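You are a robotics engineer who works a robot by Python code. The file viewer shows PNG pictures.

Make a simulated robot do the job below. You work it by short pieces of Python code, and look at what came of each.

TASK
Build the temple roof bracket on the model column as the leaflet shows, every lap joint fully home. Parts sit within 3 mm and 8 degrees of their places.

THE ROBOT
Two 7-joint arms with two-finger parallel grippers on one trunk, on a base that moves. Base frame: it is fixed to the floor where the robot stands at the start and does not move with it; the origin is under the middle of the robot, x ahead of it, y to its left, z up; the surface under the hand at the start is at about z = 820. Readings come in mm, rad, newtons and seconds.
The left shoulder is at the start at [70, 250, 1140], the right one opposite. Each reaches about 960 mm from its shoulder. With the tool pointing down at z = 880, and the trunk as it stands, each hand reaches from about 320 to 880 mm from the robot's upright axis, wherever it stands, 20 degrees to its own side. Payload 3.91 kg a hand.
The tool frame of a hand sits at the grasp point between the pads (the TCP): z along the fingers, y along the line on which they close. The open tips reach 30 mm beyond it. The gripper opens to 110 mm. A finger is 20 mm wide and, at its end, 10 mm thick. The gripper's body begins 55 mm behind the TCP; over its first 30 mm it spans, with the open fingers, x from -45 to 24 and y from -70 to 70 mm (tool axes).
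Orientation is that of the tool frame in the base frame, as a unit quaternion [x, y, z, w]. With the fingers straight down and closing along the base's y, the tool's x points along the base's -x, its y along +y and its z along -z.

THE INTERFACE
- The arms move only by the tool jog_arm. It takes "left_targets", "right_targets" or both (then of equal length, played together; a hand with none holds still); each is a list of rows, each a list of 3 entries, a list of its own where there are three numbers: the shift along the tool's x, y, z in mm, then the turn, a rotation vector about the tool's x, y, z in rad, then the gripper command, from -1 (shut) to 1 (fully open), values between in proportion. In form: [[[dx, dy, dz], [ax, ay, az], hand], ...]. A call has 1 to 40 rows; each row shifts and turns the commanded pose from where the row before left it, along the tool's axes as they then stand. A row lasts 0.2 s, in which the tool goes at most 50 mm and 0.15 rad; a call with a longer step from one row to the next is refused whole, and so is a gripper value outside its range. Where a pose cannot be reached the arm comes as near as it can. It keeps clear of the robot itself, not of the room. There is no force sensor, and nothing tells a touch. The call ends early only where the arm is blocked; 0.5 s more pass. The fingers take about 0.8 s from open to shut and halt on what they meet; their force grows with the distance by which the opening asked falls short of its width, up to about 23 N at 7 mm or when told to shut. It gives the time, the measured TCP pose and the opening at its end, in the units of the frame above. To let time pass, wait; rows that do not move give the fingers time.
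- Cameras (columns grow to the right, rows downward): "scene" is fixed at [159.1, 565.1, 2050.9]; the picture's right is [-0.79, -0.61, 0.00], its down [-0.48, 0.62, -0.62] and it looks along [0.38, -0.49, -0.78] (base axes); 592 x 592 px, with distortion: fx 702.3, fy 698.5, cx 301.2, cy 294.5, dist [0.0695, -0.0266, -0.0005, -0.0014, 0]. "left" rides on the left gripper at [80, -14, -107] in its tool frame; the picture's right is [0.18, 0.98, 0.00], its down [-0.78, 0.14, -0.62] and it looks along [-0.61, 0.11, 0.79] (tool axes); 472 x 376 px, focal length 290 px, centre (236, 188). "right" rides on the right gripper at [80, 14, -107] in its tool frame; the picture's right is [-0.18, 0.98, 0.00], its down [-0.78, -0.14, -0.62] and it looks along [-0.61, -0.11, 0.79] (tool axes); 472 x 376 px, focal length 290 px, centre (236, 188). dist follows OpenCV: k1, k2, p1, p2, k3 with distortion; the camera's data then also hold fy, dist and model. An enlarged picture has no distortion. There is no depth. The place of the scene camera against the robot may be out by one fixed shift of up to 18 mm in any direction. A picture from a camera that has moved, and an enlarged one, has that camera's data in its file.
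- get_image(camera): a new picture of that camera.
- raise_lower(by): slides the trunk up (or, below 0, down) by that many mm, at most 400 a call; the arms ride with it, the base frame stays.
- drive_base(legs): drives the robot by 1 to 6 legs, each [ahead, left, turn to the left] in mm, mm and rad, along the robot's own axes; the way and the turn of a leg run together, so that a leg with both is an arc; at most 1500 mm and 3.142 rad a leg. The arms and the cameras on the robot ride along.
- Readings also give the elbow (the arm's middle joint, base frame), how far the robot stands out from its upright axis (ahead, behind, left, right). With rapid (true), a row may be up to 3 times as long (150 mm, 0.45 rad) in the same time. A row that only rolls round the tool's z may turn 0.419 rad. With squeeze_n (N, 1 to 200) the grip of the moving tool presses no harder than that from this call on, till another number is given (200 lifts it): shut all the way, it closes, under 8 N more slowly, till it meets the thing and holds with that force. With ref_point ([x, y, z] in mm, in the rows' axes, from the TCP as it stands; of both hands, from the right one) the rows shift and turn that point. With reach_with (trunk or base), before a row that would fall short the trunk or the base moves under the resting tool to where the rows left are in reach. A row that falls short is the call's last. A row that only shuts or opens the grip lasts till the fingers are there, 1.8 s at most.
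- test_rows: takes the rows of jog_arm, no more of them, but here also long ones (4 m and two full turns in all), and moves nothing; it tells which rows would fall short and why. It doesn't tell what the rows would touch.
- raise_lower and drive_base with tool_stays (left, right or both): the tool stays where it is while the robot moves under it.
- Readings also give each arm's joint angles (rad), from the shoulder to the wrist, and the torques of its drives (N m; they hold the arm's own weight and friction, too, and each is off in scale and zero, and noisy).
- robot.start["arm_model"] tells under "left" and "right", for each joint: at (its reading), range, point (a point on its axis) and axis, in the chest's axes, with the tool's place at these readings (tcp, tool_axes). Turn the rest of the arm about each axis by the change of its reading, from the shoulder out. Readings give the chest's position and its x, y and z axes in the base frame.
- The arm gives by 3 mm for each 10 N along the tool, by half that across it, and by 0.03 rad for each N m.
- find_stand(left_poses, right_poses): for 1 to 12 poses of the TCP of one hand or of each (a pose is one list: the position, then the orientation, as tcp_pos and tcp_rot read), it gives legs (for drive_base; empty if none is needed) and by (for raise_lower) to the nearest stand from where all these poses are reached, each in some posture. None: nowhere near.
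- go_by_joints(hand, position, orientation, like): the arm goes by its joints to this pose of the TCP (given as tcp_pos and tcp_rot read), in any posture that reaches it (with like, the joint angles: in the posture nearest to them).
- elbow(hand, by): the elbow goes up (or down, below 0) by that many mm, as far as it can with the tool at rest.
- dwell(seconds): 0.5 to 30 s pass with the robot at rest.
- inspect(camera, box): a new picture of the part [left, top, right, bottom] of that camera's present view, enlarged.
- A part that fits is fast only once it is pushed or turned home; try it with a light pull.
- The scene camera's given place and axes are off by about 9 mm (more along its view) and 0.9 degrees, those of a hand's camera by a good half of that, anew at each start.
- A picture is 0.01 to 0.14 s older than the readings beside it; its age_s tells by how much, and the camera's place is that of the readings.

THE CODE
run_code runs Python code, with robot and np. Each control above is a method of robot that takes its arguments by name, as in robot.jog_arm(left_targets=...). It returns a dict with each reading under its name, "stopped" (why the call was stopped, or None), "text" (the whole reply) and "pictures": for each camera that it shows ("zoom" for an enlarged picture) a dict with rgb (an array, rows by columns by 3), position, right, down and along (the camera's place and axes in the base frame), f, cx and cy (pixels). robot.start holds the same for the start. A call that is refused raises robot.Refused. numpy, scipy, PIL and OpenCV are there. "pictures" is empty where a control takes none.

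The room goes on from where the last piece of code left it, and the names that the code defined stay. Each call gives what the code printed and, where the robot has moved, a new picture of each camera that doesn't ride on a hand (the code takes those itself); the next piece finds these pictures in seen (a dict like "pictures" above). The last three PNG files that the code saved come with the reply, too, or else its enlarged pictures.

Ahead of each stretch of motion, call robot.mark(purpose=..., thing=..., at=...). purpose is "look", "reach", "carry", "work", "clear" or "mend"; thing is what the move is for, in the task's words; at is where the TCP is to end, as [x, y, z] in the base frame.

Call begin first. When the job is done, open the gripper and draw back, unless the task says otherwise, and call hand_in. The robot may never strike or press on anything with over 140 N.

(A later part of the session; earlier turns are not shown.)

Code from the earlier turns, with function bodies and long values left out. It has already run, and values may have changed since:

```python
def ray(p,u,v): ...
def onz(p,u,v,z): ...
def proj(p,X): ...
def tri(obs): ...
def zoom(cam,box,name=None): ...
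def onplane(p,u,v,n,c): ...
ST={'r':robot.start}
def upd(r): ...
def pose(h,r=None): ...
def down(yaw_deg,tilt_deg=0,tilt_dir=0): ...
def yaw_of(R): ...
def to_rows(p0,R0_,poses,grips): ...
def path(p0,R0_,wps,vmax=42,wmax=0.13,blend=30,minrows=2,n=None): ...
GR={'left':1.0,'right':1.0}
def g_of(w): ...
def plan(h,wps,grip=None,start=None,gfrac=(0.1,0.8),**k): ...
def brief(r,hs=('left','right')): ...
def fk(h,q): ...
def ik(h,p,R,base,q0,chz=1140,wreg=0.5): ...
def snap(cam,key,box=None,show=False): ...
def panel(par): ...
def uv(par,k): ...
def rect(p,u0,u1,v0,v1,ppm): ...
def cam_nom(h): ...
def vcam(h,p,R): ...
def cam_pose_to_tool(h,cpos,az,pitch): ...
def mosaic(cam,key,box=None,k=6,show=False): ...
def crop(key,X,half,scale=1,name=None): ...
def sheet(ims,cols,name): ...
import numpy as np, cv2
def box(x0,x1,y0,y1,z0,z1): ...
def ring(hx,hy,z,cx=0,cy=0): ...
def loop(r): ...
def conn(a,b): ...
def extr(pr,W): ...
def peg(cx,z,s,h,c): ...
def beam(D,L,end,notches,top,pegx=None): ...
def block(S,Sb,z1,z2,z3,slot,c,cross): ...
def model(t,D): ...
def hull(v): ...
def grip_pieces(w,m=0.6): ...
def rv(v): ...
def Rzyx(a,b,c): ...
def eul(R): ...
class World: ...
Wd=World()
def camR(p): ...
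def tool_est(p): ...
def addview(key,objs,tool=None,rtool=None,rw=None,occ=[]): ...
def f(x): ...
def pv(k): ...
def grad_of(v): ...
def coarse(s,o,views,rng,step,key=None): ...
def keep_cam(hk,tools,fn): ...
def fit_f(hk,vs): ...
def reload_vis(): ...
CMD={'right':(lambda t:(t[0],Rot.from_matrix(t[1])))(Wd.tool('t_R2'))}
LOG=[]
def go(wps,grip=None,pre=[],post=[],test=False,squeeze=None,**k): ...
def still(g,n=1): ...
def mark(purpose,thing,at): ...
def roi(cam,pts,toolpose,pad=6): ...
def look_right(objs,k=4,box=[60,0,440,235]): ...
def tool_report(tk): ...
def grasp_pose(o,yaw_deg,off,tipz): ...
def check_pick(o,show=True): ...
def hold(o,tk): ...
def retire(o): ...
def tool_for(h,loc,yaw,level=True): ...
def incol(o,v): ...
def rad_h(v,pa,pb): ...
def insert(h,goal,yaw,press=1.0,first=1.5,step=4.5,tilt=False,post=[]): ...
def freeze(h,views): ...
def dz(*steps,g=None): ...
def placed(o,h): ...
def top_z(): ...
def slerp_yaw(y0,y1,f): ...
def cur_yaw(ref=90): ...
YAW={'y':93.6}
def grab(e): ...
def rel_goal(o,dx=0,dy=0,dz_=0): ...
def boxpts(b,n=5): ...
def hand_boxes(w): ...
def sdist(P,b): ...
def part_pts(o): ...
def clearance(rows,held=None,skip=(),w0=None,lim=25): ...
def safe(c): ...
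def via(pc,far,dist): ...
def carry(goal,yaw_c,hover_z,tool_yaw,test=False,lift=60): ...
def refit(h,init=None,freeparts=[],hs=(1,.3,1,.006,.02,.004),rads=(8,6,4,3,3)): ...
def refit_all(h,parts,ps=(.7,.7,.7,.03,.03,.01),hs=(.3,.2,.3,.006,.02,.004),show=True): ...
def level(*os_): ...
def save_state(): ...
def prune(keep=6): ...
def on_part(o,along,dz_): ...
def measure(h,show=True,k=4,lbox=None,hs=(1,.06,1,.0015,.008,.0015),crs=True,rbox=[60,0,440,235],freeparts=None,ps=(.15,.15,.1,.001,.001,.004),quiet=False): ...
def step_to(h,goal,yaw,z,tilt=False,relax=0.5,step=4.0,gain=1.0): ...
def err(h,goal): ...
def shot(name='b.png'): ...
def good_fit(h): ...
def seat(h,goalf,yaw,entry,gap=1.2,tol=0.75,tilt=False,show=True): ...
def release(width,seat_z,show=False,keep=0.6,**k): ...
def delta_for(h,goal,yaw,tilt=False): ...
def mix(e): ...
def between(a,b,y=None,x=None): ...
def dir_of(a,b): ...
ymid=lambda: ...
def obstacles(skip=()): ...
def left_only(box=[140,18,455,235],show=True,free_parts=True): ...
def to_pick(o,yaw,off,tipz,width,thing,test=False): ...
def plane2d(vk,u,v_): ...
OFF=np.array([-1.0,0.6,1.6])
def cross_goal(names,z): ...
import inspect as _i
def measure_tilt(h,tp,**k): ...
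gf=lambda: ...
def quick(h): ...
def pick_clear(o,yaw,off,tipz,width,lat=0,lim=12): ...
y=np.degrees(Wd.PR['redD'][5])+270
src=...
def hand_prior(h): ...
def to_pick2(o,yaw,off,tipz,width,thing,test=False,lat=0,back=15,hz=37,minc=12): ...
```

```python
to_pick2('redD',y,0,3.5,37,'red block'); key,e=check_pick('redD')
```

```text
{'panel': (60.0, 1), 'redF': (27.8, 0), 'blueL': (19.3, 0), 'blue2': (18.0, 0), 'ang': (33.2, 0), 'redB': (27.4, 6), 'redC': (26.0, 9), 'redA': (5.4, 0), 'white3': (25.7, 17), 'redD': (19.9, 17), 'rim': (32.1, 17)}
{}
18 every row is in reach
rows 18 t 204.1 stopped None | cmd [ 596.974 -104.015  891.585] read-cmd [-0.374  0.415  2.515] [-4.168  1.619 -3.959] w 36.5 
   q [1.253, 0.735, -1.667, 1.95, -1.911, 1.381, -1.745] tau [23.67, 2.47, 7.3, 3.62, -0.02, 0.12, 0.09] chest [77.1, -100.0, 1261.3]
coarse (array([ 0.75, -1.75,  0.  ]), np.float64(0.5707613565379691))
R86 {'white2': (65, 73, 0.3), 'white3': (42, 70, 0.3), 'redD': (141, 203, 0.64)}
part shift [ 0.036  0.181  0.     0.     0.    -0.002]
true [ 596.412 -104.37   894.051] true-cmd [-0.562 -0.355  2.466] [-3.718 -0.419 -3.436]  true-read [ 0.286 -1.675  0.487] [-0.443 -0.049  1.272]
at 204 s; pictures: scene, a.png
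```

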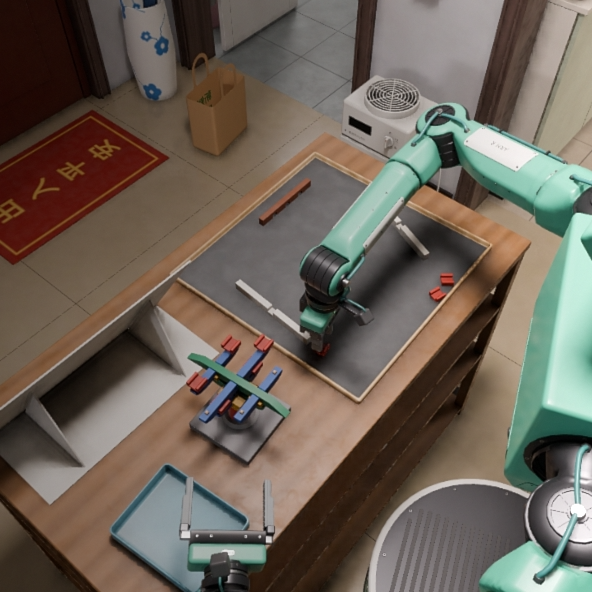

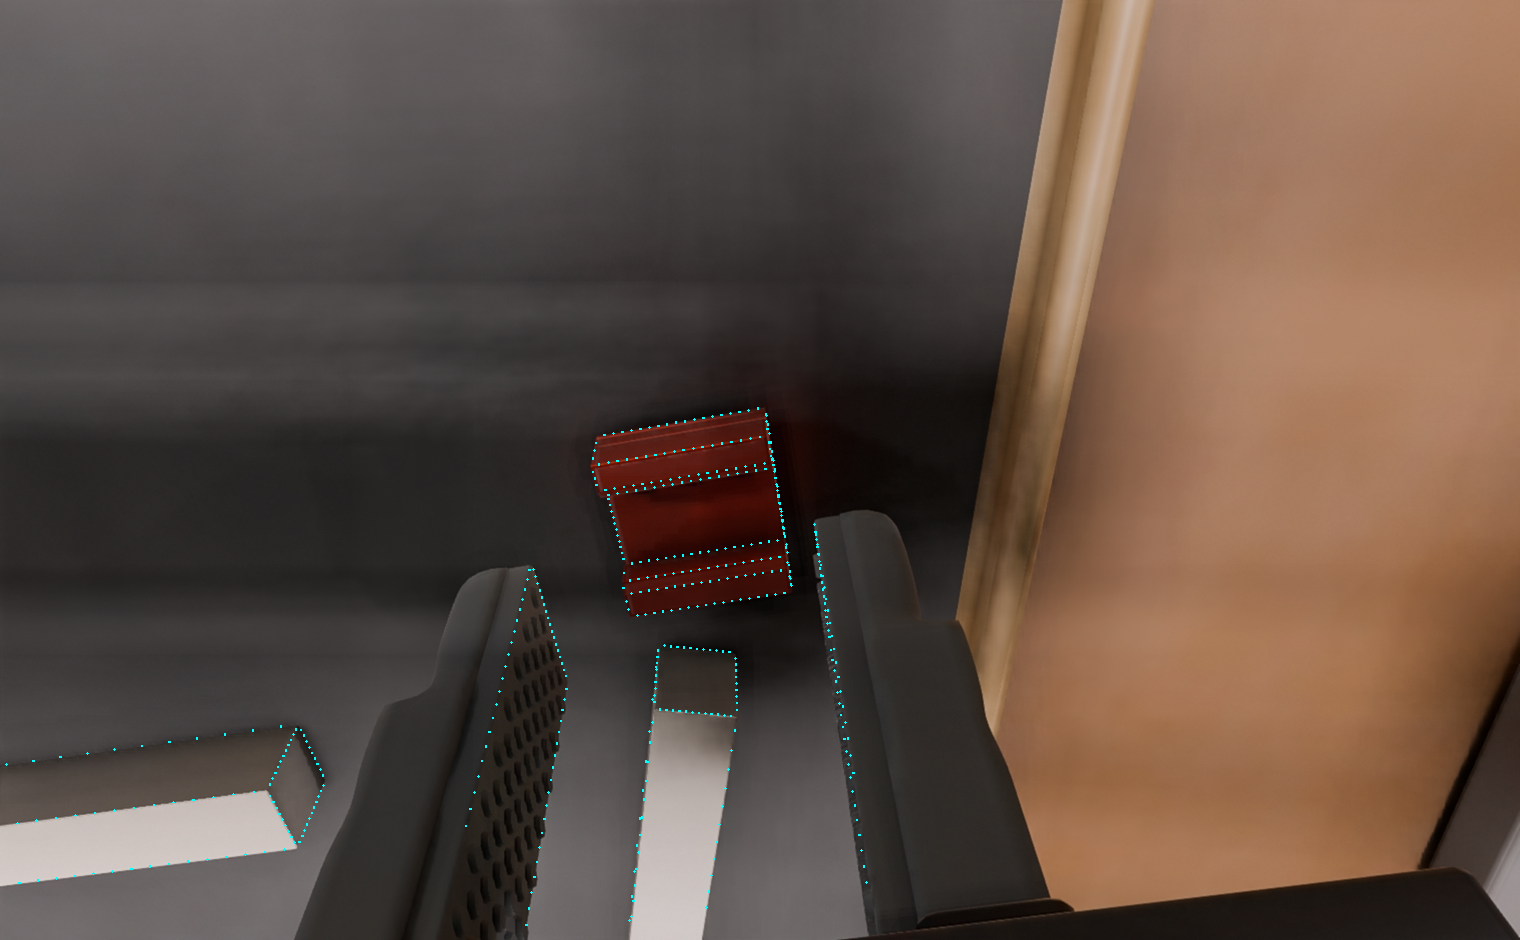

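```python
h=grab(mix(e)); gf=lambda:on_part('blue3',-48,20); yc=270.05
print(gf(),Wd.PR[h]); carry(gf(),yc,gf()[2]+6+3.0,183.6,test=True,lift=110)
```

```text
rows 5 t 205.8 stopped None | cmd [ 596.613 -103.075  857.659] read-cmd [-0.213 -0.525  0.541] [-6.344  3.427 -3.264] w 25.9 
   q [1.22, 0.716, -1.709, 1.904, -1.953, 1.325, -1.749] tau [23.08, 2.2, 6.8, 3.45, 0.05, 0.12, 0.14] chest [77.5, -99.0, 1260.9]
[-48.475 -48.913  70.779] [  0.      0.    -33.5     0.      0.      1.571]
clearance {'white3': (15.7, 0), 'rim': (22.9, 0)}
10 every row is in reach
at 206 s; pictures: scene
```

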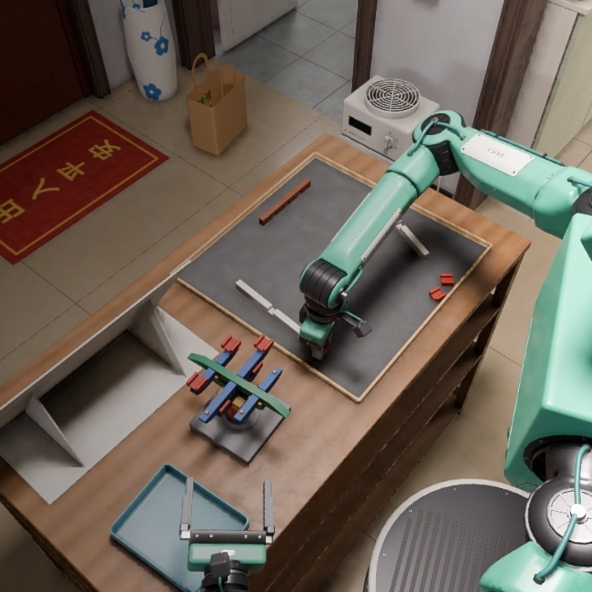

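```python
carry(gf(),yc,gf()[2]+6+3.0,183.6,lift=110); measure(h); print(err(h,gf()))
```

```text
clearance {'white3': (15.7, 0), 'rim': (22.9, 0)}
10 every row is in reach
rows 10 t 208.3 stopped None | cmd [ 580.173   63.754 1012.25 ] read-cmd [1.327 4.346 2.35 ] [-6.063  1.81   2.667] w 25.9 
   q [1.442, 0.332, -1.562, 1.737, -1.696, 1.564, -1.485] tau [28.81, -0.14, 8.19, 1.45, 0.04, 0.15, 0.16] chest [77.7, -98.1, 1261.6]
coarse hand [-0.2    0.8   -0.012] 0.59
R87 coarse 0.59 [ 0.75 -2.25  0.5 ] 0.63
 R col 27/42 0.80 plate 39/50 0.67 big 30/42 0.39 blue1 30/40 0.27 garm 11/13 0.65 yel1 7/10 0.07 yel2 44/51 0.49 redF 70/112 0.36 blueL 98/112 0.25 blue2 20/30 1.15 blue3 226/267 0.48 ang 115/132 0.27 redC 33/38 0.44 redD_h 133/176 0.33
 L col 17/17 0.23 plate 25/25 0.60 big 122/135 0.35 blue1 54/60 0.64 garm 37/52 0.69 yel1 2/2 0.17 yel2 52/60 0.34 redE 6/8 0.32 redF 97/102 0.36 blueL 152/188 0.58 blue2 94/99 0.54 blue3 164/212 0.69 ang 126/147 0.21 redB 143/151 0.42 redC 88/93 0.39 redA 175/197 0.38 redD_h 56/61 0.74
 true-cmd [1.879 1.508 2.562]
 in hand [ -0.243  -0.081 -32.639] [-0.25   0.181 90.066] 
 HELD IN COLUMN FRAME [-45.576 -48.272  81.802  -0.383  -0.134 -89.631]
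[ -2.775  -0.675 -11.023]
at 208 s; pictures: scene, a.png, b.png
```

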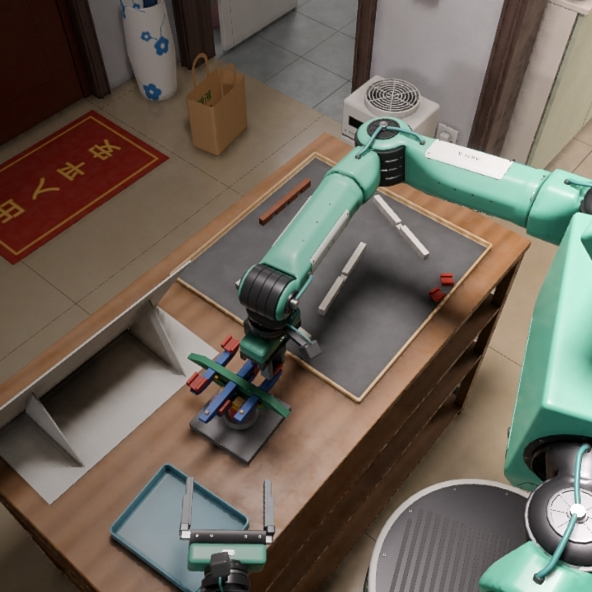

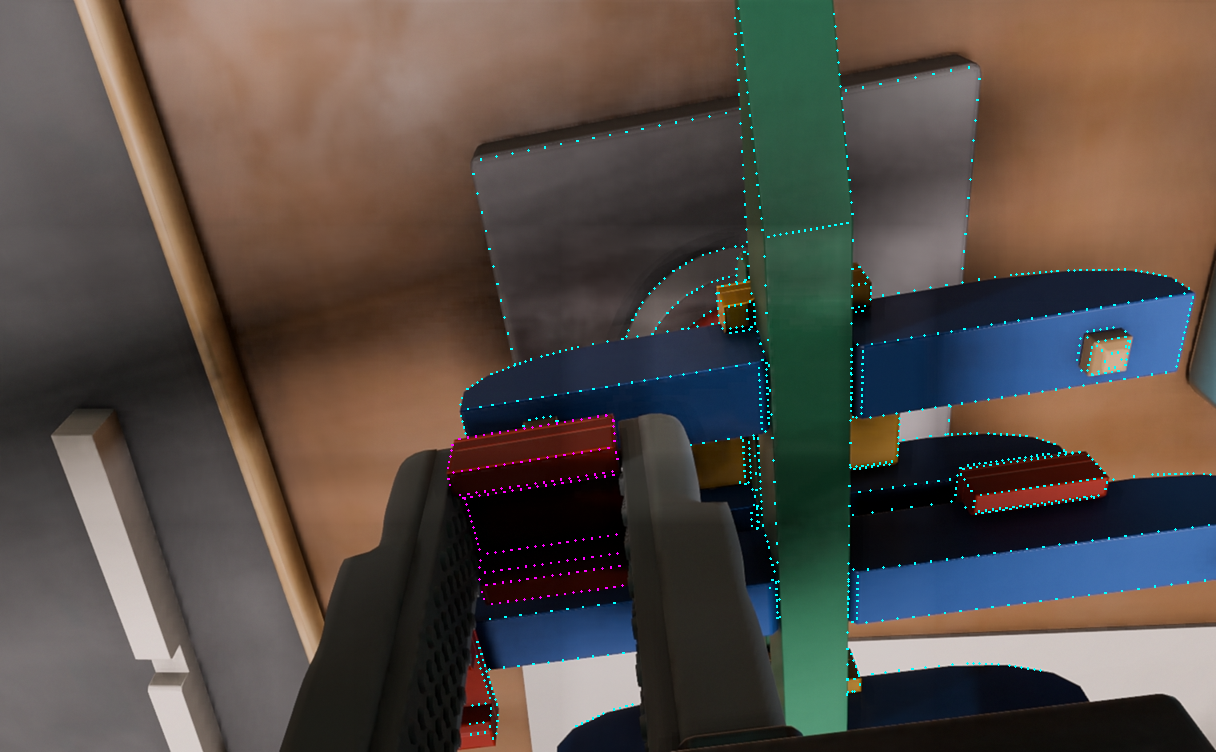

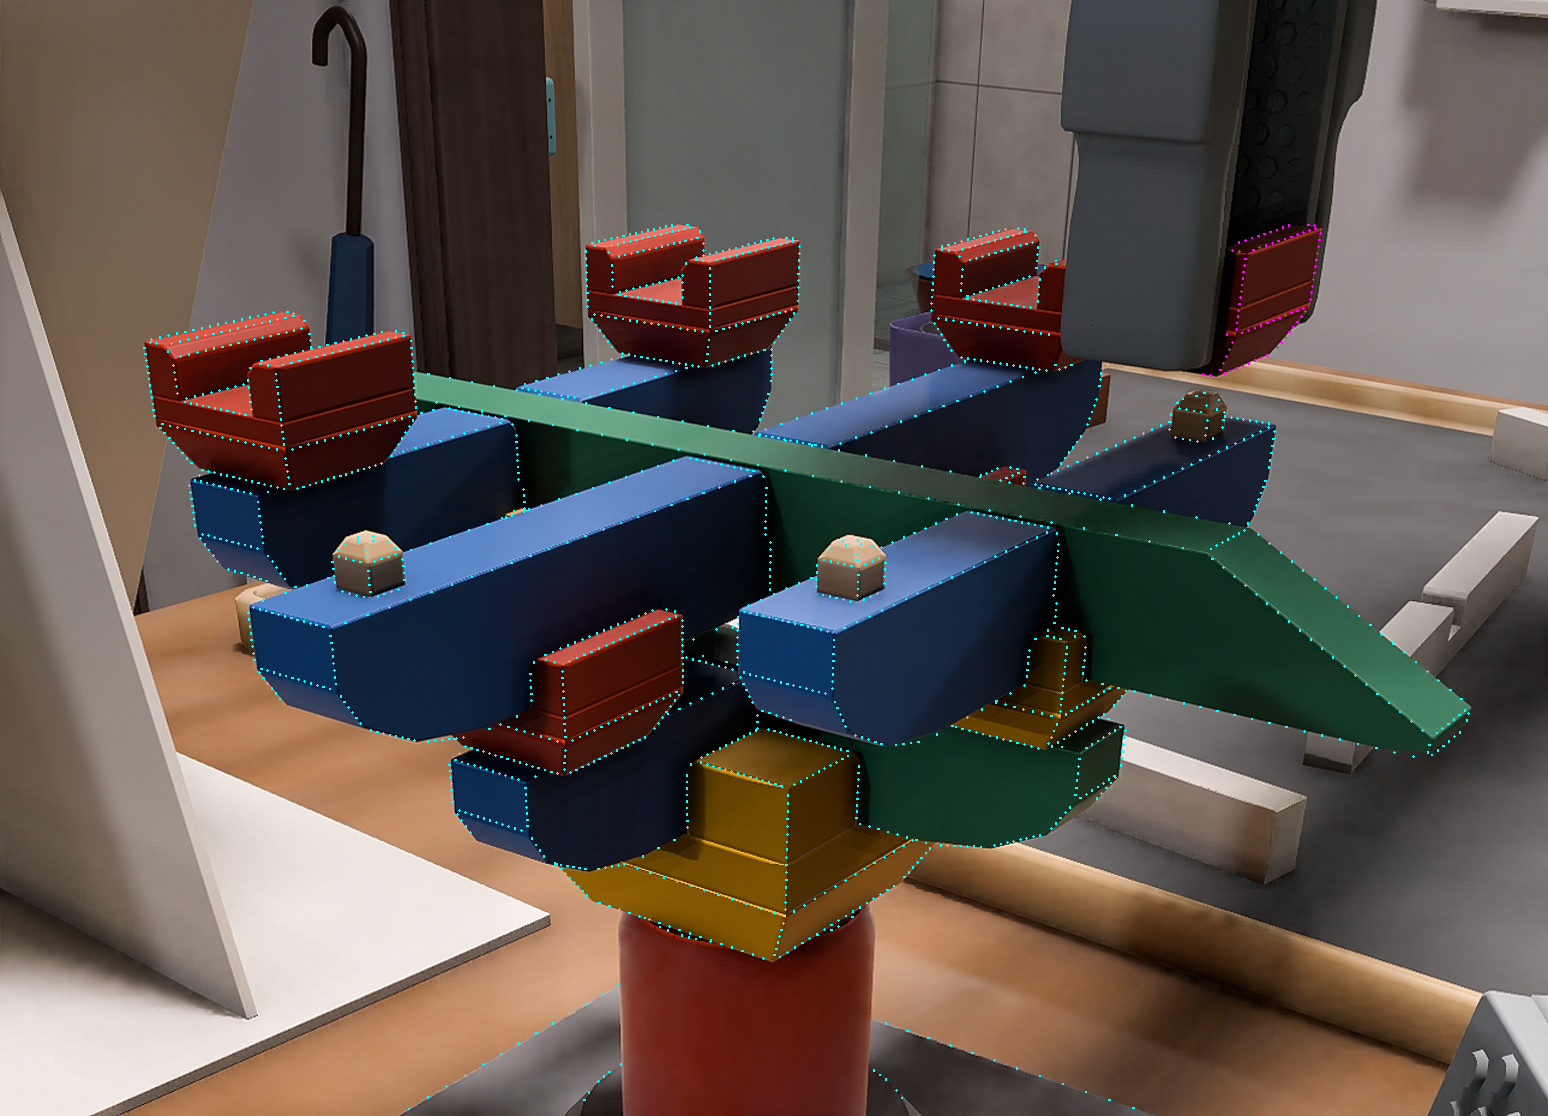

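```python
g=gf(); step_to(h,g,yc,g[2]+6.2,relax=0.45,gain=1.0); quick(h)
```

```text
rows 2 t 208.9 stopped None | cmd [ 578.561   63.586 1007.725] read-cmd [0.239 1.814 1.175] [-1.879 -4.056 -1.497] w 25.9 
   q [1.436, 0.335, -1.567, 1.749, -1.71, 1.555, -1.466] tau [27.9, 0.47, 7.95, 2.21, 0.02, -0.07, 0.06] chest [77.6, -98.1, 1261.6]
R88 coarse 0.6 [ 0.5 -1.   2. ] 0.63
 true-cmd [0.399 1.051 3.236]
 in hand [ -0.311  -0.074 -32.757] [-0.247  0.182 90.071] 
 HELD IN COLUMN FRAME [-48.425 -48.596  77.835  -0.014   0.07  -90.105]
err [ 0.096 -0.375 -7.039] True
at 209 s; pictures: scene, b.png
```

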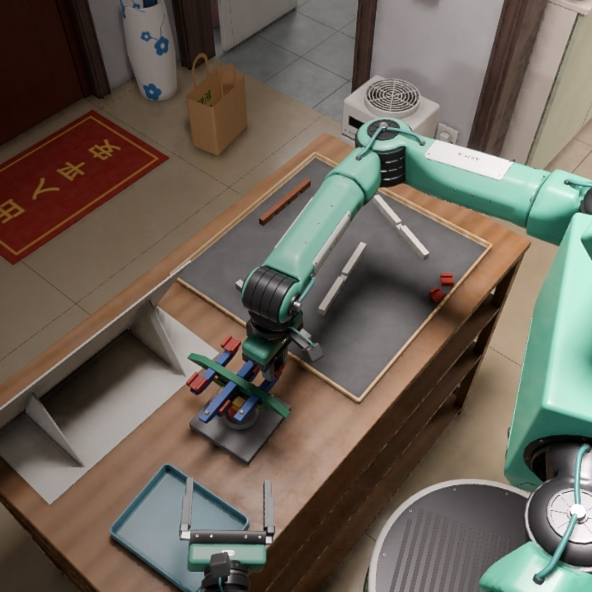

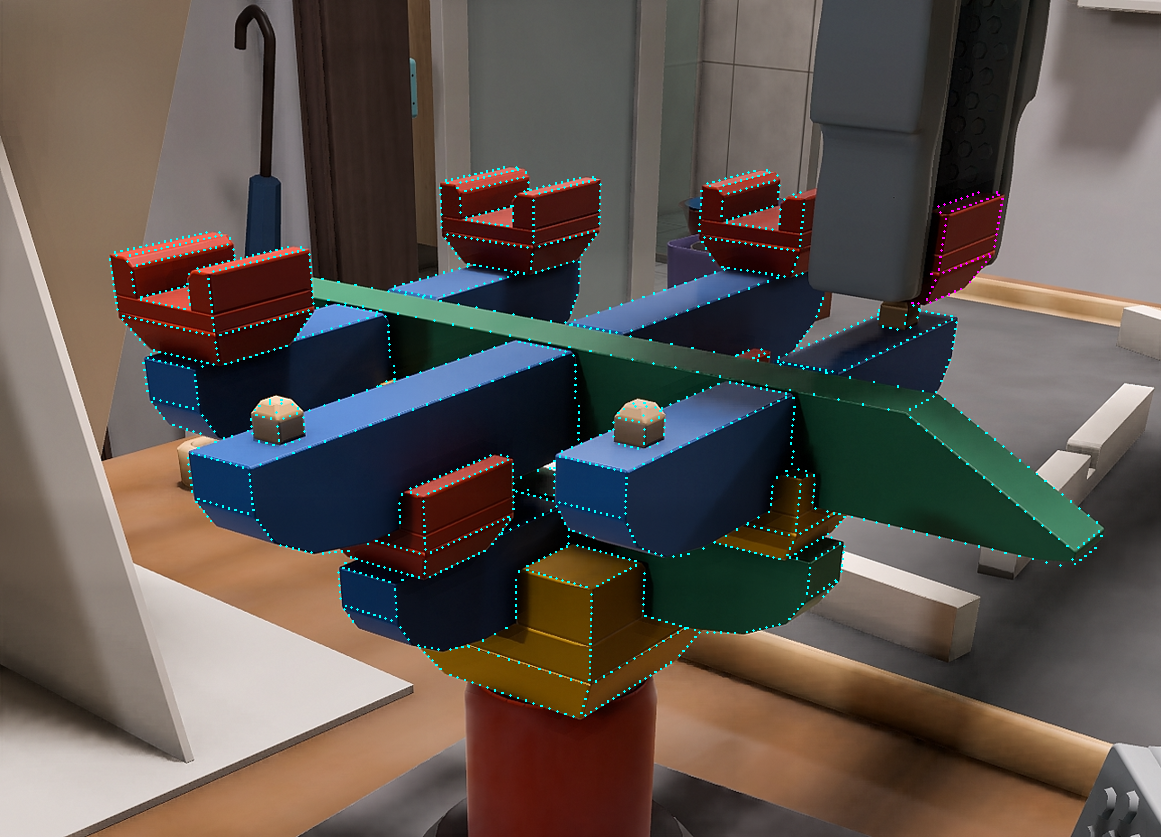

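```python
g=gf(); step_to(h,g,yc,g[2]+1.3,relax=0.3,gain=1.0); quick(h)
```

```text
rows 3 t 209.8 stopped None | cmd [ 578.98    63.533 1002.386] read-cmd [-0.58   0.967  0.714] [-1.879 -4.056 -1.497] w 25.9 
   q [1.428, 0.337, -1.573, 1.751, -1.719, 1.548, -1.464] tau [28.15, 0.54, 7.95, 1.81, 0.01, -0.03, 0.11] chest [77.6, -98.1, 1261.6]
R89 coarse 0.59 [-0.25 -1.    1.  ] 0.61
 true-cmd [-0.681  0.373  2.495]
 in hand [ -0.234  -0.089 -32.707] [-0.4    0.175 90.071] 
 HELD IN COLUMN FRAME [-49.194 -49.307  71.805  -0.143  -0.003 -90.053]
   blue3 [-48.421  -1.036  50.816  -0.035   0.005  89.826] moved [ 0.068 -0.065  0.021]
err [ 0.627  0.271 -0.988] True
at 210 s; pictures: scene, b.png
```

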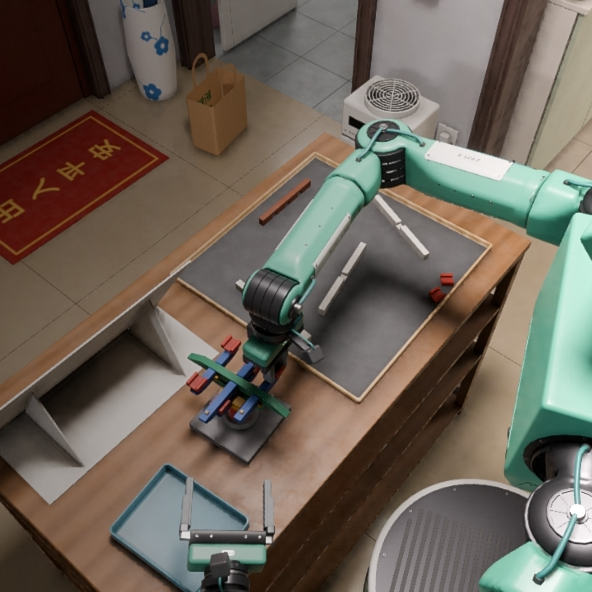

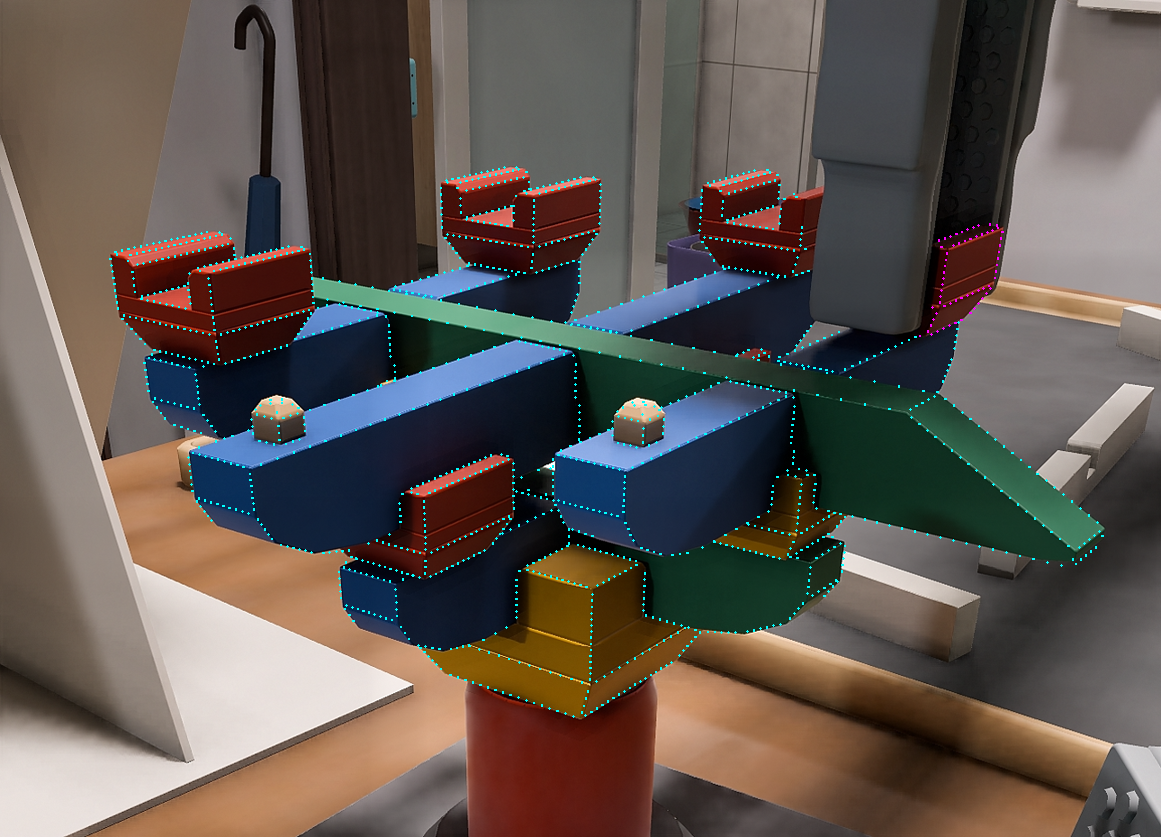

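```python
release(37,70.82); shot()
OB=obstacles(()); 
def fing_clear(o,yaw,off,tipz,width,lat=0,skip=()):
    gp,gR=grasp_pose(o,yaw,off,tipz); gp=gp+gR.apply([0,lat,0]); out={}
    for k in ('rim','redG','redH','white1','white2'):
        if k==o or k in skip or k not in OB: continue
        Q=gR.inv().apply(OB[k]-gp); Q=Q[np.linalg.norm(Q[:,:2],axis=1)<90]
        if len(Q): out[k]=round(float(min(sdist(Q,b).min() for b in hand_boxes(width)[3:])),1)
    return out
for o,skip in (('redH',()),('redG',()),('redH',('redG',)),('redG',('redH',))):
    res=[]
    for rel in (0,90):
        for off in (-12,-10,-8,-6,-4,0,4,6,8,10,12):
            for tipz in (3.5,6,8,10):
                c=fing_clear(o,np.degrees(Wd.PR[o][5])+rel,off,tipz,32,skip=skip); res.append((min(c.values()),rel,off,tipz,c))
    res.sort(key=lambda r:-r[0]); print(o,'skip',skip)
    for r in [r for r in res if r[0]>0.5][:14]: print('  ',r)
```

```text
rows 1 t 210.4 stopped None | cmd [ 578.98    63.533 1002.386] read-cmd [-1.18   0.067  1.214] [-3.878 -4.115 -1.497] w 36.7 
   q [1.428, 0.337, -1.573, 1.752, -1.719, 1.55, -1.464] tau [28.47, 0.2, 7.81, 1.61, 0.07, 0.12, 0.14] chest [77.6, -98.1, 1261.6]
R90 coarse 0.59 [-0.5  -0.75  0.5 ] 0.57
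 true-cmd [-1.273 -0.486  1.94 ]
   big [ 0.212 -0.192 -0.033  0.056 -0.018 89.662] moved [-0.014  0.091 -0.006]
   blue1 [ 0.516 -0.188 20.971 -0.066  0.077 90.061] moved [0.125 0.037 0.02 ]
   garm [  -0.217   -0.411   21.013    0.023   -0.007 -179.978] moved [-0.035  0.065  0.025]
   yel1 [  47.748   -0.692   40.998   -0.003   -0.001 -179.871] moved [-0.008 -0.017  0.028]
   yel2 [ -48.271   -0.749   41.045    0.034    0.047 -179.828] moved [-0.047  0.053  0.048]
   redE [  0.197 -48.044  40.877   0.028  -0.003  90.111] moved [ 0.107 -0.051  0.102]
   redF [-0.052 47.589 41.044 -0.088 -0.029 90.177] moved [0.03  0.088 0.021]
   blueL [-0.136 -0.723 50.608 -0.253  0.009 89.969] moved [0.055 0.074 0.03 ]
   blue2 [47.778 -0.621 50.809 -0.092 -0.016 90.077] moved [ 0.031  0.062 -0.023]
   blue3 [-48.334  -1.227  50.925  -0.296   0.021  89.218] moved [ 0.087 -0.192  0.109]
   ang [  -0.713   -0.865   50.891    0.028   -0.009 -179.803] moved [-0.097 -0.003  0.005]
   redB [ 47.996 -49.017  70.875   0.011  -0.075  90.611] moved [ 0.077  0.001 -0.031]
   redC [ -0.24  -83.095  70.832   0.059  -0.04   90.165] moved [0.007 0.057 0.035]
   redA [48.051 47.517 71.032 -0.027 -0.023 89.814] moved [ 0.116 -0.038  0.007]
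   redD [-49.366 -49.536  70.893  -0.105   0.092 -90.022] moved [-0.172 -0.229  0.073]
redH skip ()
   (2.1, 90, -4, 10, {'rim': 2.1, 'redG': 2.3})
   (0.9, 90, -6, 3.5, {'rim': 2.3, 'redG': 0.9})
   (0.9, 90, -6, 6, {'rim': 2.3, 'redG': 0.9})
   (0.9, 90, -6, 8, {'rim': 2.3, 'redG': 0.9})
   (0.9, 90, -6, 10, {'rim': 3.2, 'redG': 0.9})
   (0.8, 90, -12, 3.5, {'rim': 8.1, 'redG': 0.8})
   (0.8, 90, -12, 6, {'rim': 8.1, 'redG': 0.8})
   (0.8, 90, -12, 8, {'rim': 8.1, 'redG': 0.8})
   (0.8, 90, -12, 10, {'rim': 8.3, 'redG': 0.8})
   (0.8, 90, -10, 3.5, {'rim': 6.2, 'redG': 0.8})
   (0.8, 90, -10, 6, {'rim': 6.2, 'redG': 0.8})
   (0.8, 90, -10, 8, {'rim': 6.2, 'redG': 0.8})
   (0.8, 90, -10, 10, {'rim': 6.6, 'redG': 0.8})
   (0.8, 90, -8, 3.5, {'rim': 4.3, 'redG': 0.8})
redG skip ()
   (2.4, 0, 8, 10, {'rim': 2.8, 'redH': 2.4, 'white1': 46.0})
   (1.8, 0, 8, 8, {'rim': 1.8, 'redH': 2.4, 'white1': 45.3})
   (1.8, 90, -12, 10, {'rim': 1.8, 'redH': 25.4, 'white1': 46.2})
   (1.7, 0, 6, 10, {'rim': 1.7, 'redH': 4.0, 'white1': 46.9})
   (1.7, 0, 8, 3.5, {'rim': 1.7, 'redH': 2.4, 'white1': 44.0})
   (1.7, 0, 8, 6, {'rim': 1.7, 'redH': 2.4, 'white1': 44.7})
   (0.9, 0, 10, 8, {'rim': 3.1, 'redH': 0.9, 'white1': 44.4})
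   (0.9, 0, 10, 10, {'rim': 3.8, 'redH': 0.9, 'white1': 45.1})
   (0.8, 90, -12, 8, {'rim': 0.8, 'redH': 25.4, 'white1': 46.2})
   (0.8, 90, -10, 10, {'rim': 0.8, 'redH': 23.4, 'white1': 48.1})
   (0.7, 0, 10, 3.5, {'rim': 3.1, 'redH': 0.7, 'white1': 43.1})
   (0.7, 0, 10, 6, {'rim': 3.1, 'redH': 0.7, 'white1': 43.8})
   (0.7, 90, -12, 3.5, {'rim': 0.7, 'redH': 25.4, 'white1': 46.1})
   (0.7, 90, -12, 6, {'rim': 0.7, 'redH': 25.4, 'white1': 46.2})
redH skip ('redG',)
   (8.3, 90, -12, 10, {'rim': 8.3})
   (8.1, 90, -12, 3.5, {'rim': 8.1})
   (8.1, 90, -12, 6, {'rim': 8.1})
   (8.1, 90, -12, 8, {'rim': 8.1})
   (6.6, 90, -10, 10, {'rim': 6.6})
   (6.2, 90, -10, 3.5, {'rim': 6.2})
   (6.2, 90, -10, 6, {'rim': 6.2})
   (6.2, 90, -10, 8, {'rim': 6.2})
   (4.8, 90, -8, 10, {'rim': 4.8})
   (4.3, 90, -8, 3.5, {'rim': 4.3})
   (4.3, 90, -8, 6, {'rim': 4.3})
   (4.3, 90, -8, 8, {'rim': 4.3})
   (3.2, 90, -6, 10, {'rim': 3.2})
   (2.3, 90, -6, 3.5, {'rim': 2.3})
redG skip ('redH',)
   (5.2, 0, 12, 10, {'rim': 5.2, 'white1': 44.3})
   (4.7, 0, 12, 3.5, {'rim': 4.7, 'white1': 42.2})
   (4.7, 0, 12, 6, {'rim': 4.7, 'white1': 42.9})
   (4.7, 0, 12, 8, {'rim': 4.7, 'white1': 43.5})
   (3.8, 0, 10, 10, {'rim': 3.8, 'white1': 45.1})
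   (3.1, 0, 10, 3.5, {'rim': 3.1, 'white1': 43.1})
   (3.1, 0, 10, 6, {'rim': 3.1, 'white1': 43.8})
   (3.1, 0, 10, 8, {'rim': 3.1, 'white1': 44.4})
   (2.8, 0, 8, 10, {'rim': 2.8, 'white1': 46.0})
   (1.8, 0, 8, 8, {'rim': 1.8, 'white1': 45.3})
   (1.8, 90, -12, 10, {'rim': 1.8, 'white1': 46.2})
   (1.7, 0, 6, 10, {'rim': 1.7, 'white1': 46.9})
   (1.7, 0, 8, 3.5, {'rim': 1.7, 'white1': 44.0})
   (1.7, 0, 8, 6, {'rim': 1.7, 'white1': 44.7})
at 210 s; pictures: scene, b.png
```

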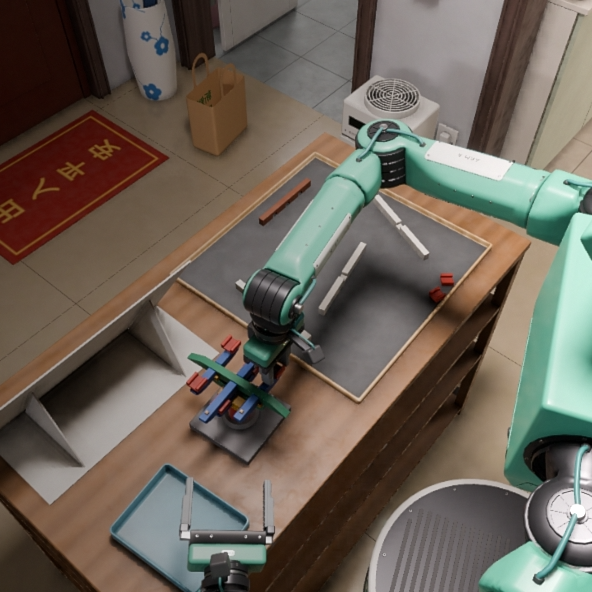

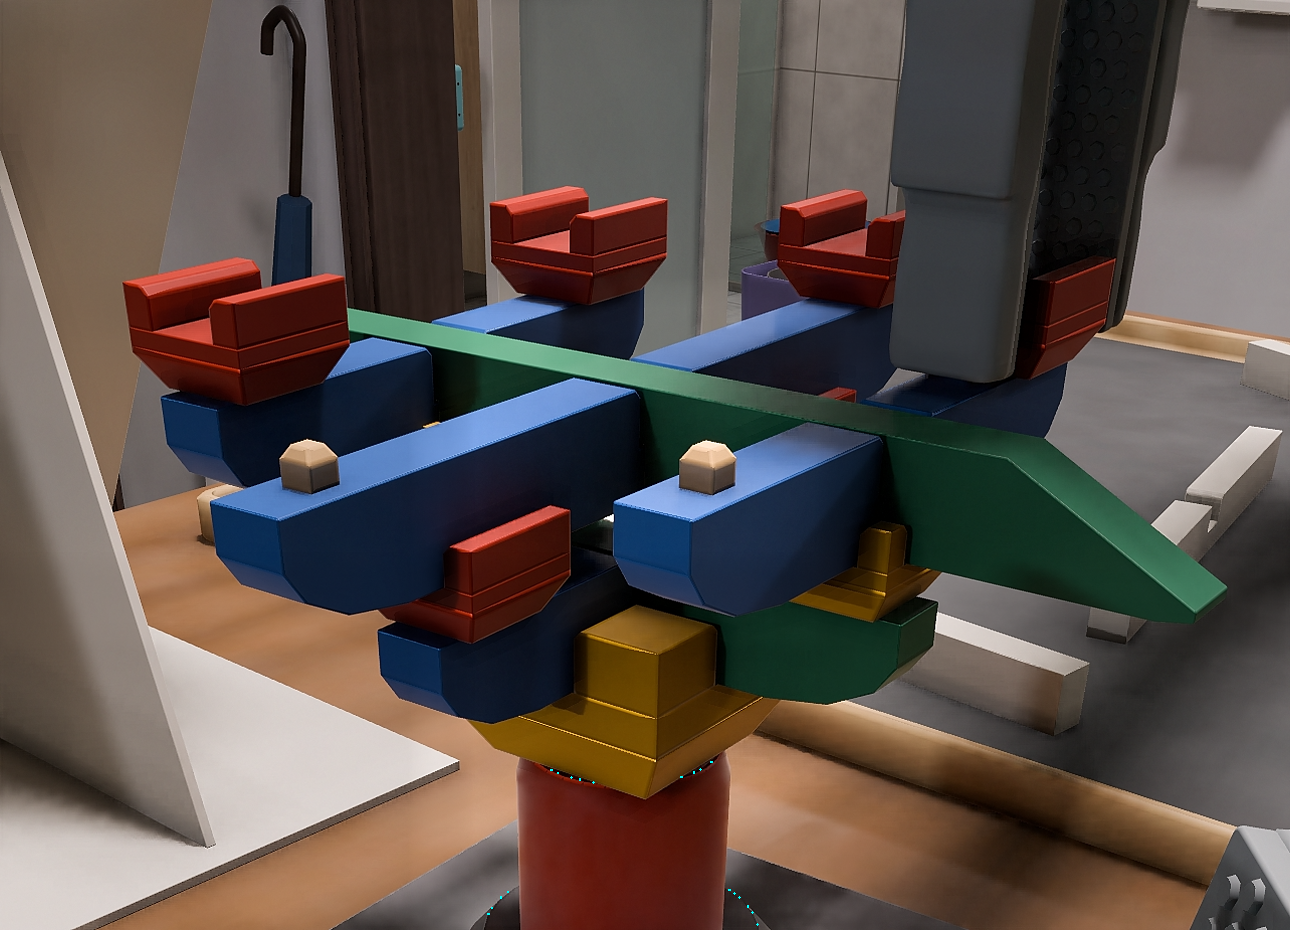

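```python
y=np.degrees(Wd.PR['redG'][5]); print(y)
for yy,off,lat in ((y,7.5,2),(y,7.5,-2),(y-180,-7.5,2),(y-180,-7.5,-2)):
    print(yy,off,lat,fing_clear('redG',yy,off,5,34,lat))
print(robot.start['arm_model']['right'] if False else [j for j in robot.start['arm_model']['right']][:8])
for yy,off,lat in ((y,7.5,-2),(y-180,-7.5,2)):
    try: to_pick2('redG',yy,off,5,34,'red block',test=True,lat=lat,back=60)
    except AssertionError as ex: print('no',yy,ex)
```

```text
218.0035019793977
218.0035019793977 7.5 2 {'rim': 0.1, 'redH': 1.1, 'white1': 45.5}
218.0035019793977 7.5 -2 {'rim': 1.8, 'redH': 3.4, 'white1': 42.1}
38.0035019793977 -7.5 2 {'rim': 1.8, 'redH': 3.4, 'white1': 42.1}
38.0035019793977 -7.5 -2 {'rim': 0.1, 'redH': 1.1, 'white1': 45.5}
['at', 'range', 'point', 'axis', 'slides', 'tcp', 'tool_axes']
{'yel2': (26.3, 0), 'blueL': (34.2, 0), 'blue3': (12.4, 0), 'ang': (18.1, 0), 'redC': (25.7, 0), 'redD': (5.3, 0), 'redG': (19.4, 16), 'redH': (19.7, 16), 'rim': (25.5, 16)}
{'redH': (3.4, 5), 'rim': (1.8, 4)}
17 every row is in reach
{'yel2': (26.1, 0), 'blueL': (34.1, 0), 'blue3': (12.2, 0), 'ang': (18.0, 0), 'redC': (25.7, 0), 'redD': (5.3, 0), 'redG': (19.4, 24), 'redH': (19.7, 24), 'rim': (25.5, 24)}
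{'redH': (3.4, 5), 'rim': (1.8, 4)}
25 every row is in reach
at 210 s; pictures: scene
```

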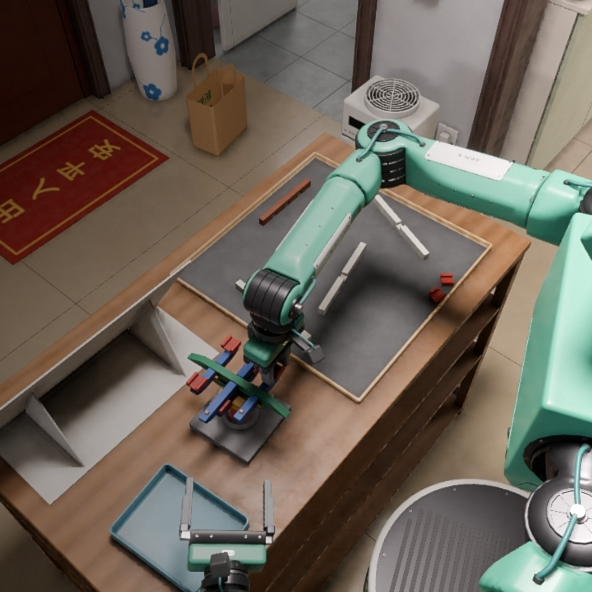

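```python
print(robot.start['arm_model']['right']['range'])
print([ (np.round(p,0),round(yaw_of(R),0),r['right_joint angles'][6]) for r,p,R in LOG if p[1]<-200][-30:])
```

```text
[[-1.15192, 2.96706], [-0.40143, 2.56563], [-2.56563, 2.56563], [0.03491, 2.51327], [-2.86234, 2.86234], [-2.00713, 2.00713], [-3.00197, 3.00197]]
[(array([ 883., -540.,  911.]), np.float64(70.0), -1.049), (array([ 798., -535.,  905.]), np.float64(62.0), -0.726), (array([ 798., -535.,  865.]), np.float64(62.0), -0.731), (array([ 790., -404.,  891.]), np.float64(90.0), -0.916), (array([ 791., -405.,  861.]), np.float64(90.0), -0.92), (array([ 583., -285.,  892.]), np.float64(128.0), -0.935), (array([ 583., -286.,  858.]), np.float64(128.0), -0.949), (array([ 584., -376.,  892.]), np.float64(91.0), -0.543), (array([ 584., -377.,  858.]), np.float64(91.0), -0.531), (array([ 521., -489.,  892.]), np.float64(88.0), -0.806), (array([ 519., -490.,  859.]), np.float64(88.0), -0.787), (array([ 810., -265.,  892.]), np.float64(-1.0), 0.88), (array([ 810., -265.,  863.]), np.float64(-1.0), 0.871), (array([ 485., -287.,  892.]), np.float64(97.0), -0.169), (array([ 486., -287.,  868.]), np.float64(97.0), -0.169), (array([ 741., -290.,  892.]), np.float64(89.0), -0.592), (array([ 741., -290.,  863.]), np.float64(89.0), -0.597), (array([ 858., -347.,  892.]), np.float64(141.0), -1.864), (array([ 857., -347.,  859.]), np.float64(141.0), -1.88), (array([ 867., -303.,  892.]), np.float64(162.0), -2.176), (array([ 867., -303.,  859.]), np.float64(161.0), -2.192), (array([ 865., -463.,  892.]), np.float64(11.0), 0.159), (array([ 864., -462.,  858.]), np.float64(11.0), 0.145)]
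at 210 s; pictures: none, as the robot has not moved
```

```python
to_pick2('redG',y,7.5,5,34,'red block',lat=-2,back=60); key,e=check_pick('redG')
```

```text
{'yel2': (26.3, 0), 'blueL': (34.2, 0), 'blue3': (12.4, 0), 'ang': (18.1, 0), 'redC': (25.7, 0), 'redD': (5.3, 0), 'redG': (19.4, 16), 'redH': (19.7, 16), 'rim': (25.5, 16)}
{'redH': (3.4, 5), 'rim': (1.8, 4)}
17 every row is in reach
rows 17 t 214.9 stopped None | cmd [ 494.196 -416.943  891.585] read-cmd [-0.096  0.743  0.515] [ 0.588  4.432 -1.449] w 34.8 
   q [1.117, 1.648, -1.756, 2.335, -2.018, 1.101, -2.693] tau [6.0, 7.79, 5.26, 3.55, 0.11, 0.22, 0.13] chest [75.2, -100.2, 1256.9]
coarse (array([ 0.75, -0.25,  0.5 ]), np.float64(0.6614686468713198))
R91 {'white1': (66, 66, 0.11), 'redG': (144, 213, 0.7), 'redH': (114, 126, 0.46)}
part shift [-0.019  0.07   0.     0.     0.     0.004]
true [ 493.994 -416.228  892.411] true-cmd [-0.202  0.715  0.826] [ 0.604  2.998 -0.815]  true-read [ 0.908 -0.025  0.16 ] [-0.65  -0.424  0.67 ]
at 215 s; pictures: scene, a.png
```

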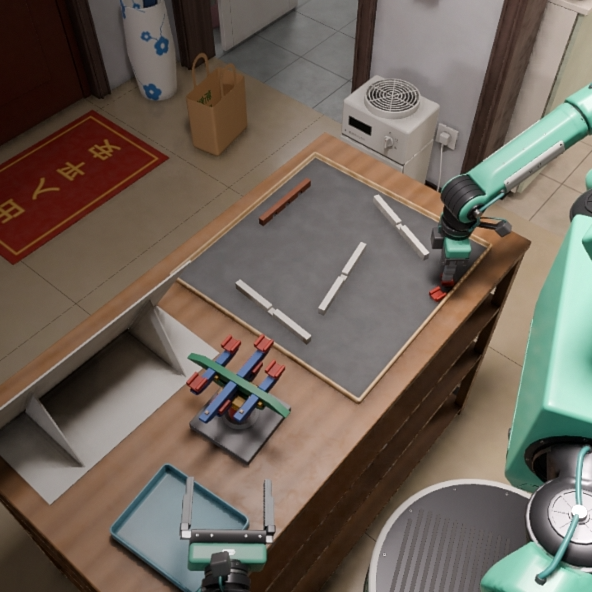

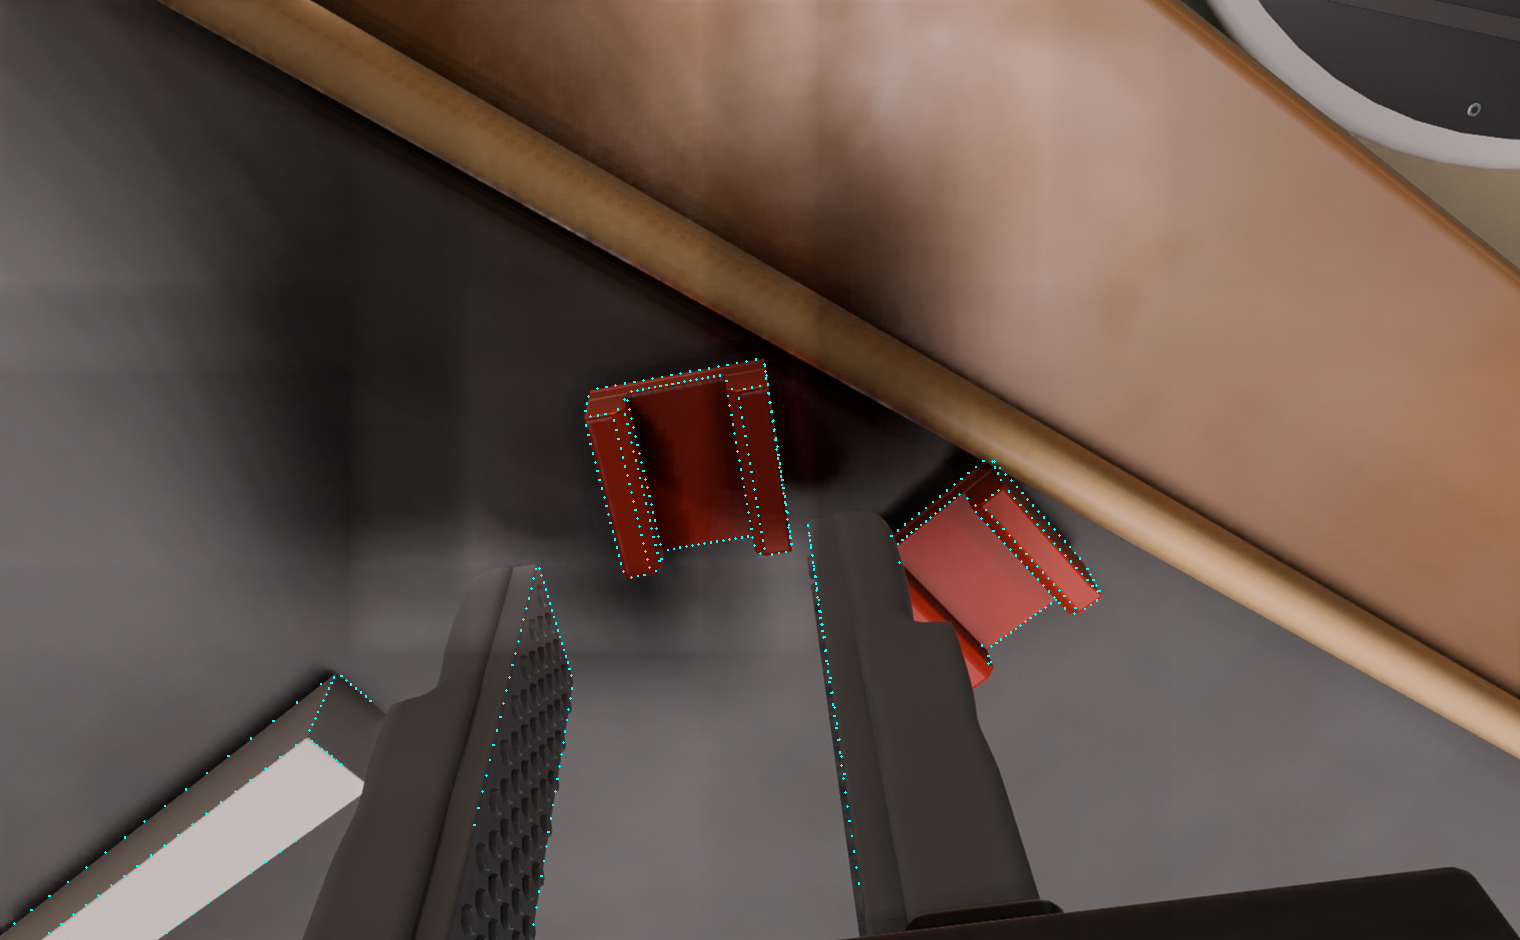

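```python
print([m for m in dir(Wd) if not m.startswith('_')]); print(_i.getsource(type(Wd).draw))
```

```text
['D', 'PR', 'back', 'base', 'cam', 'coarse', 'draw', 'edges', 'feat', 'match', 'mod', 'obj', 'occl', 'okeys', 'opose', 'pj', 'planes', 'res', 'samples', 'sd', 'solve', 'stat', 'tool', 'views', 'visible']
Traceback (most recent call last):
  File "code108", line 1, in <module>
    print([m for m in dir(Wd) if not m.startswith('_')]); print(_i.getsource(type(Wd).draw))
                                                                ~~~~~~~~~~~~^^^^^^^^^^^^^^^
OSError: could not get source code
at 215 s; pictures: none, as the robot has not moved
```

```python
s=open('vis2.py').read(); i=s.find('def pj'); print(s[i:i+500]); i=s.find('def draw'); print(s[i:i+1200]); i=s.find('def cam'); print(s[i:i+600])
```

```text
at 215 s; pictures: none, as the robot has not moved
```

```python
from PIL import Image,ImageDraw
def footprint(key,o,yaw,off,tipz,width,lat,crop=(450,250,1200,750)):
    v=Wd.views[key]; im=Image.fromarray(np.clip((v['rgb']/255.)**0.6*255,0,255).astype('uint8')).crop(crop); sc=2; im=im.resize((im.width*sc,im.height*sc),Image.BICUBIC); d=ImageDraw.Draw(im)
    P=lambda X:[tuple((u-crop[:2])*sc) for u in Wd.pj(v,np.array(X,float))]
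    gp,gR=grasp_pose(o,yaw,off,tipz); gp=gp+gR.apply([0,lat,0]); fz=Wd.PR['floor'][0]
    for z,c in ((fz+tipz,(0,255,0)),(fz+11,(255,255,0))):
        for s in (-1,1):
            Q=gR.apply([[x,s*(width/2+t),0] for x,t in ((-10,0),(10,0),(10,10),(-10,10),(-10,0))])+gp; Q[:,2]=z; d.line(P(Q),fill=c,width=1)
    for (dd,z),c in zip(((0,828),(0,834),(1.5,837),(4,838),(7,836)),((0,0,255),(0,255,255),(255,0,255),(255,255,255),(255,128,0))):
        a,b=np.array([465.6-dd,-570-dd,z]),np.array([469.8-dd,-55+dd,z]); d.line(P([a+(b-a)*0.2,a+(b-a)*0.5]),fill=c,width=1)
    im.save('a.png')
footprint(key,'redG',y,7.5,5,34.8,-2)
```

```text
at 215 s; pictures: a.png
```

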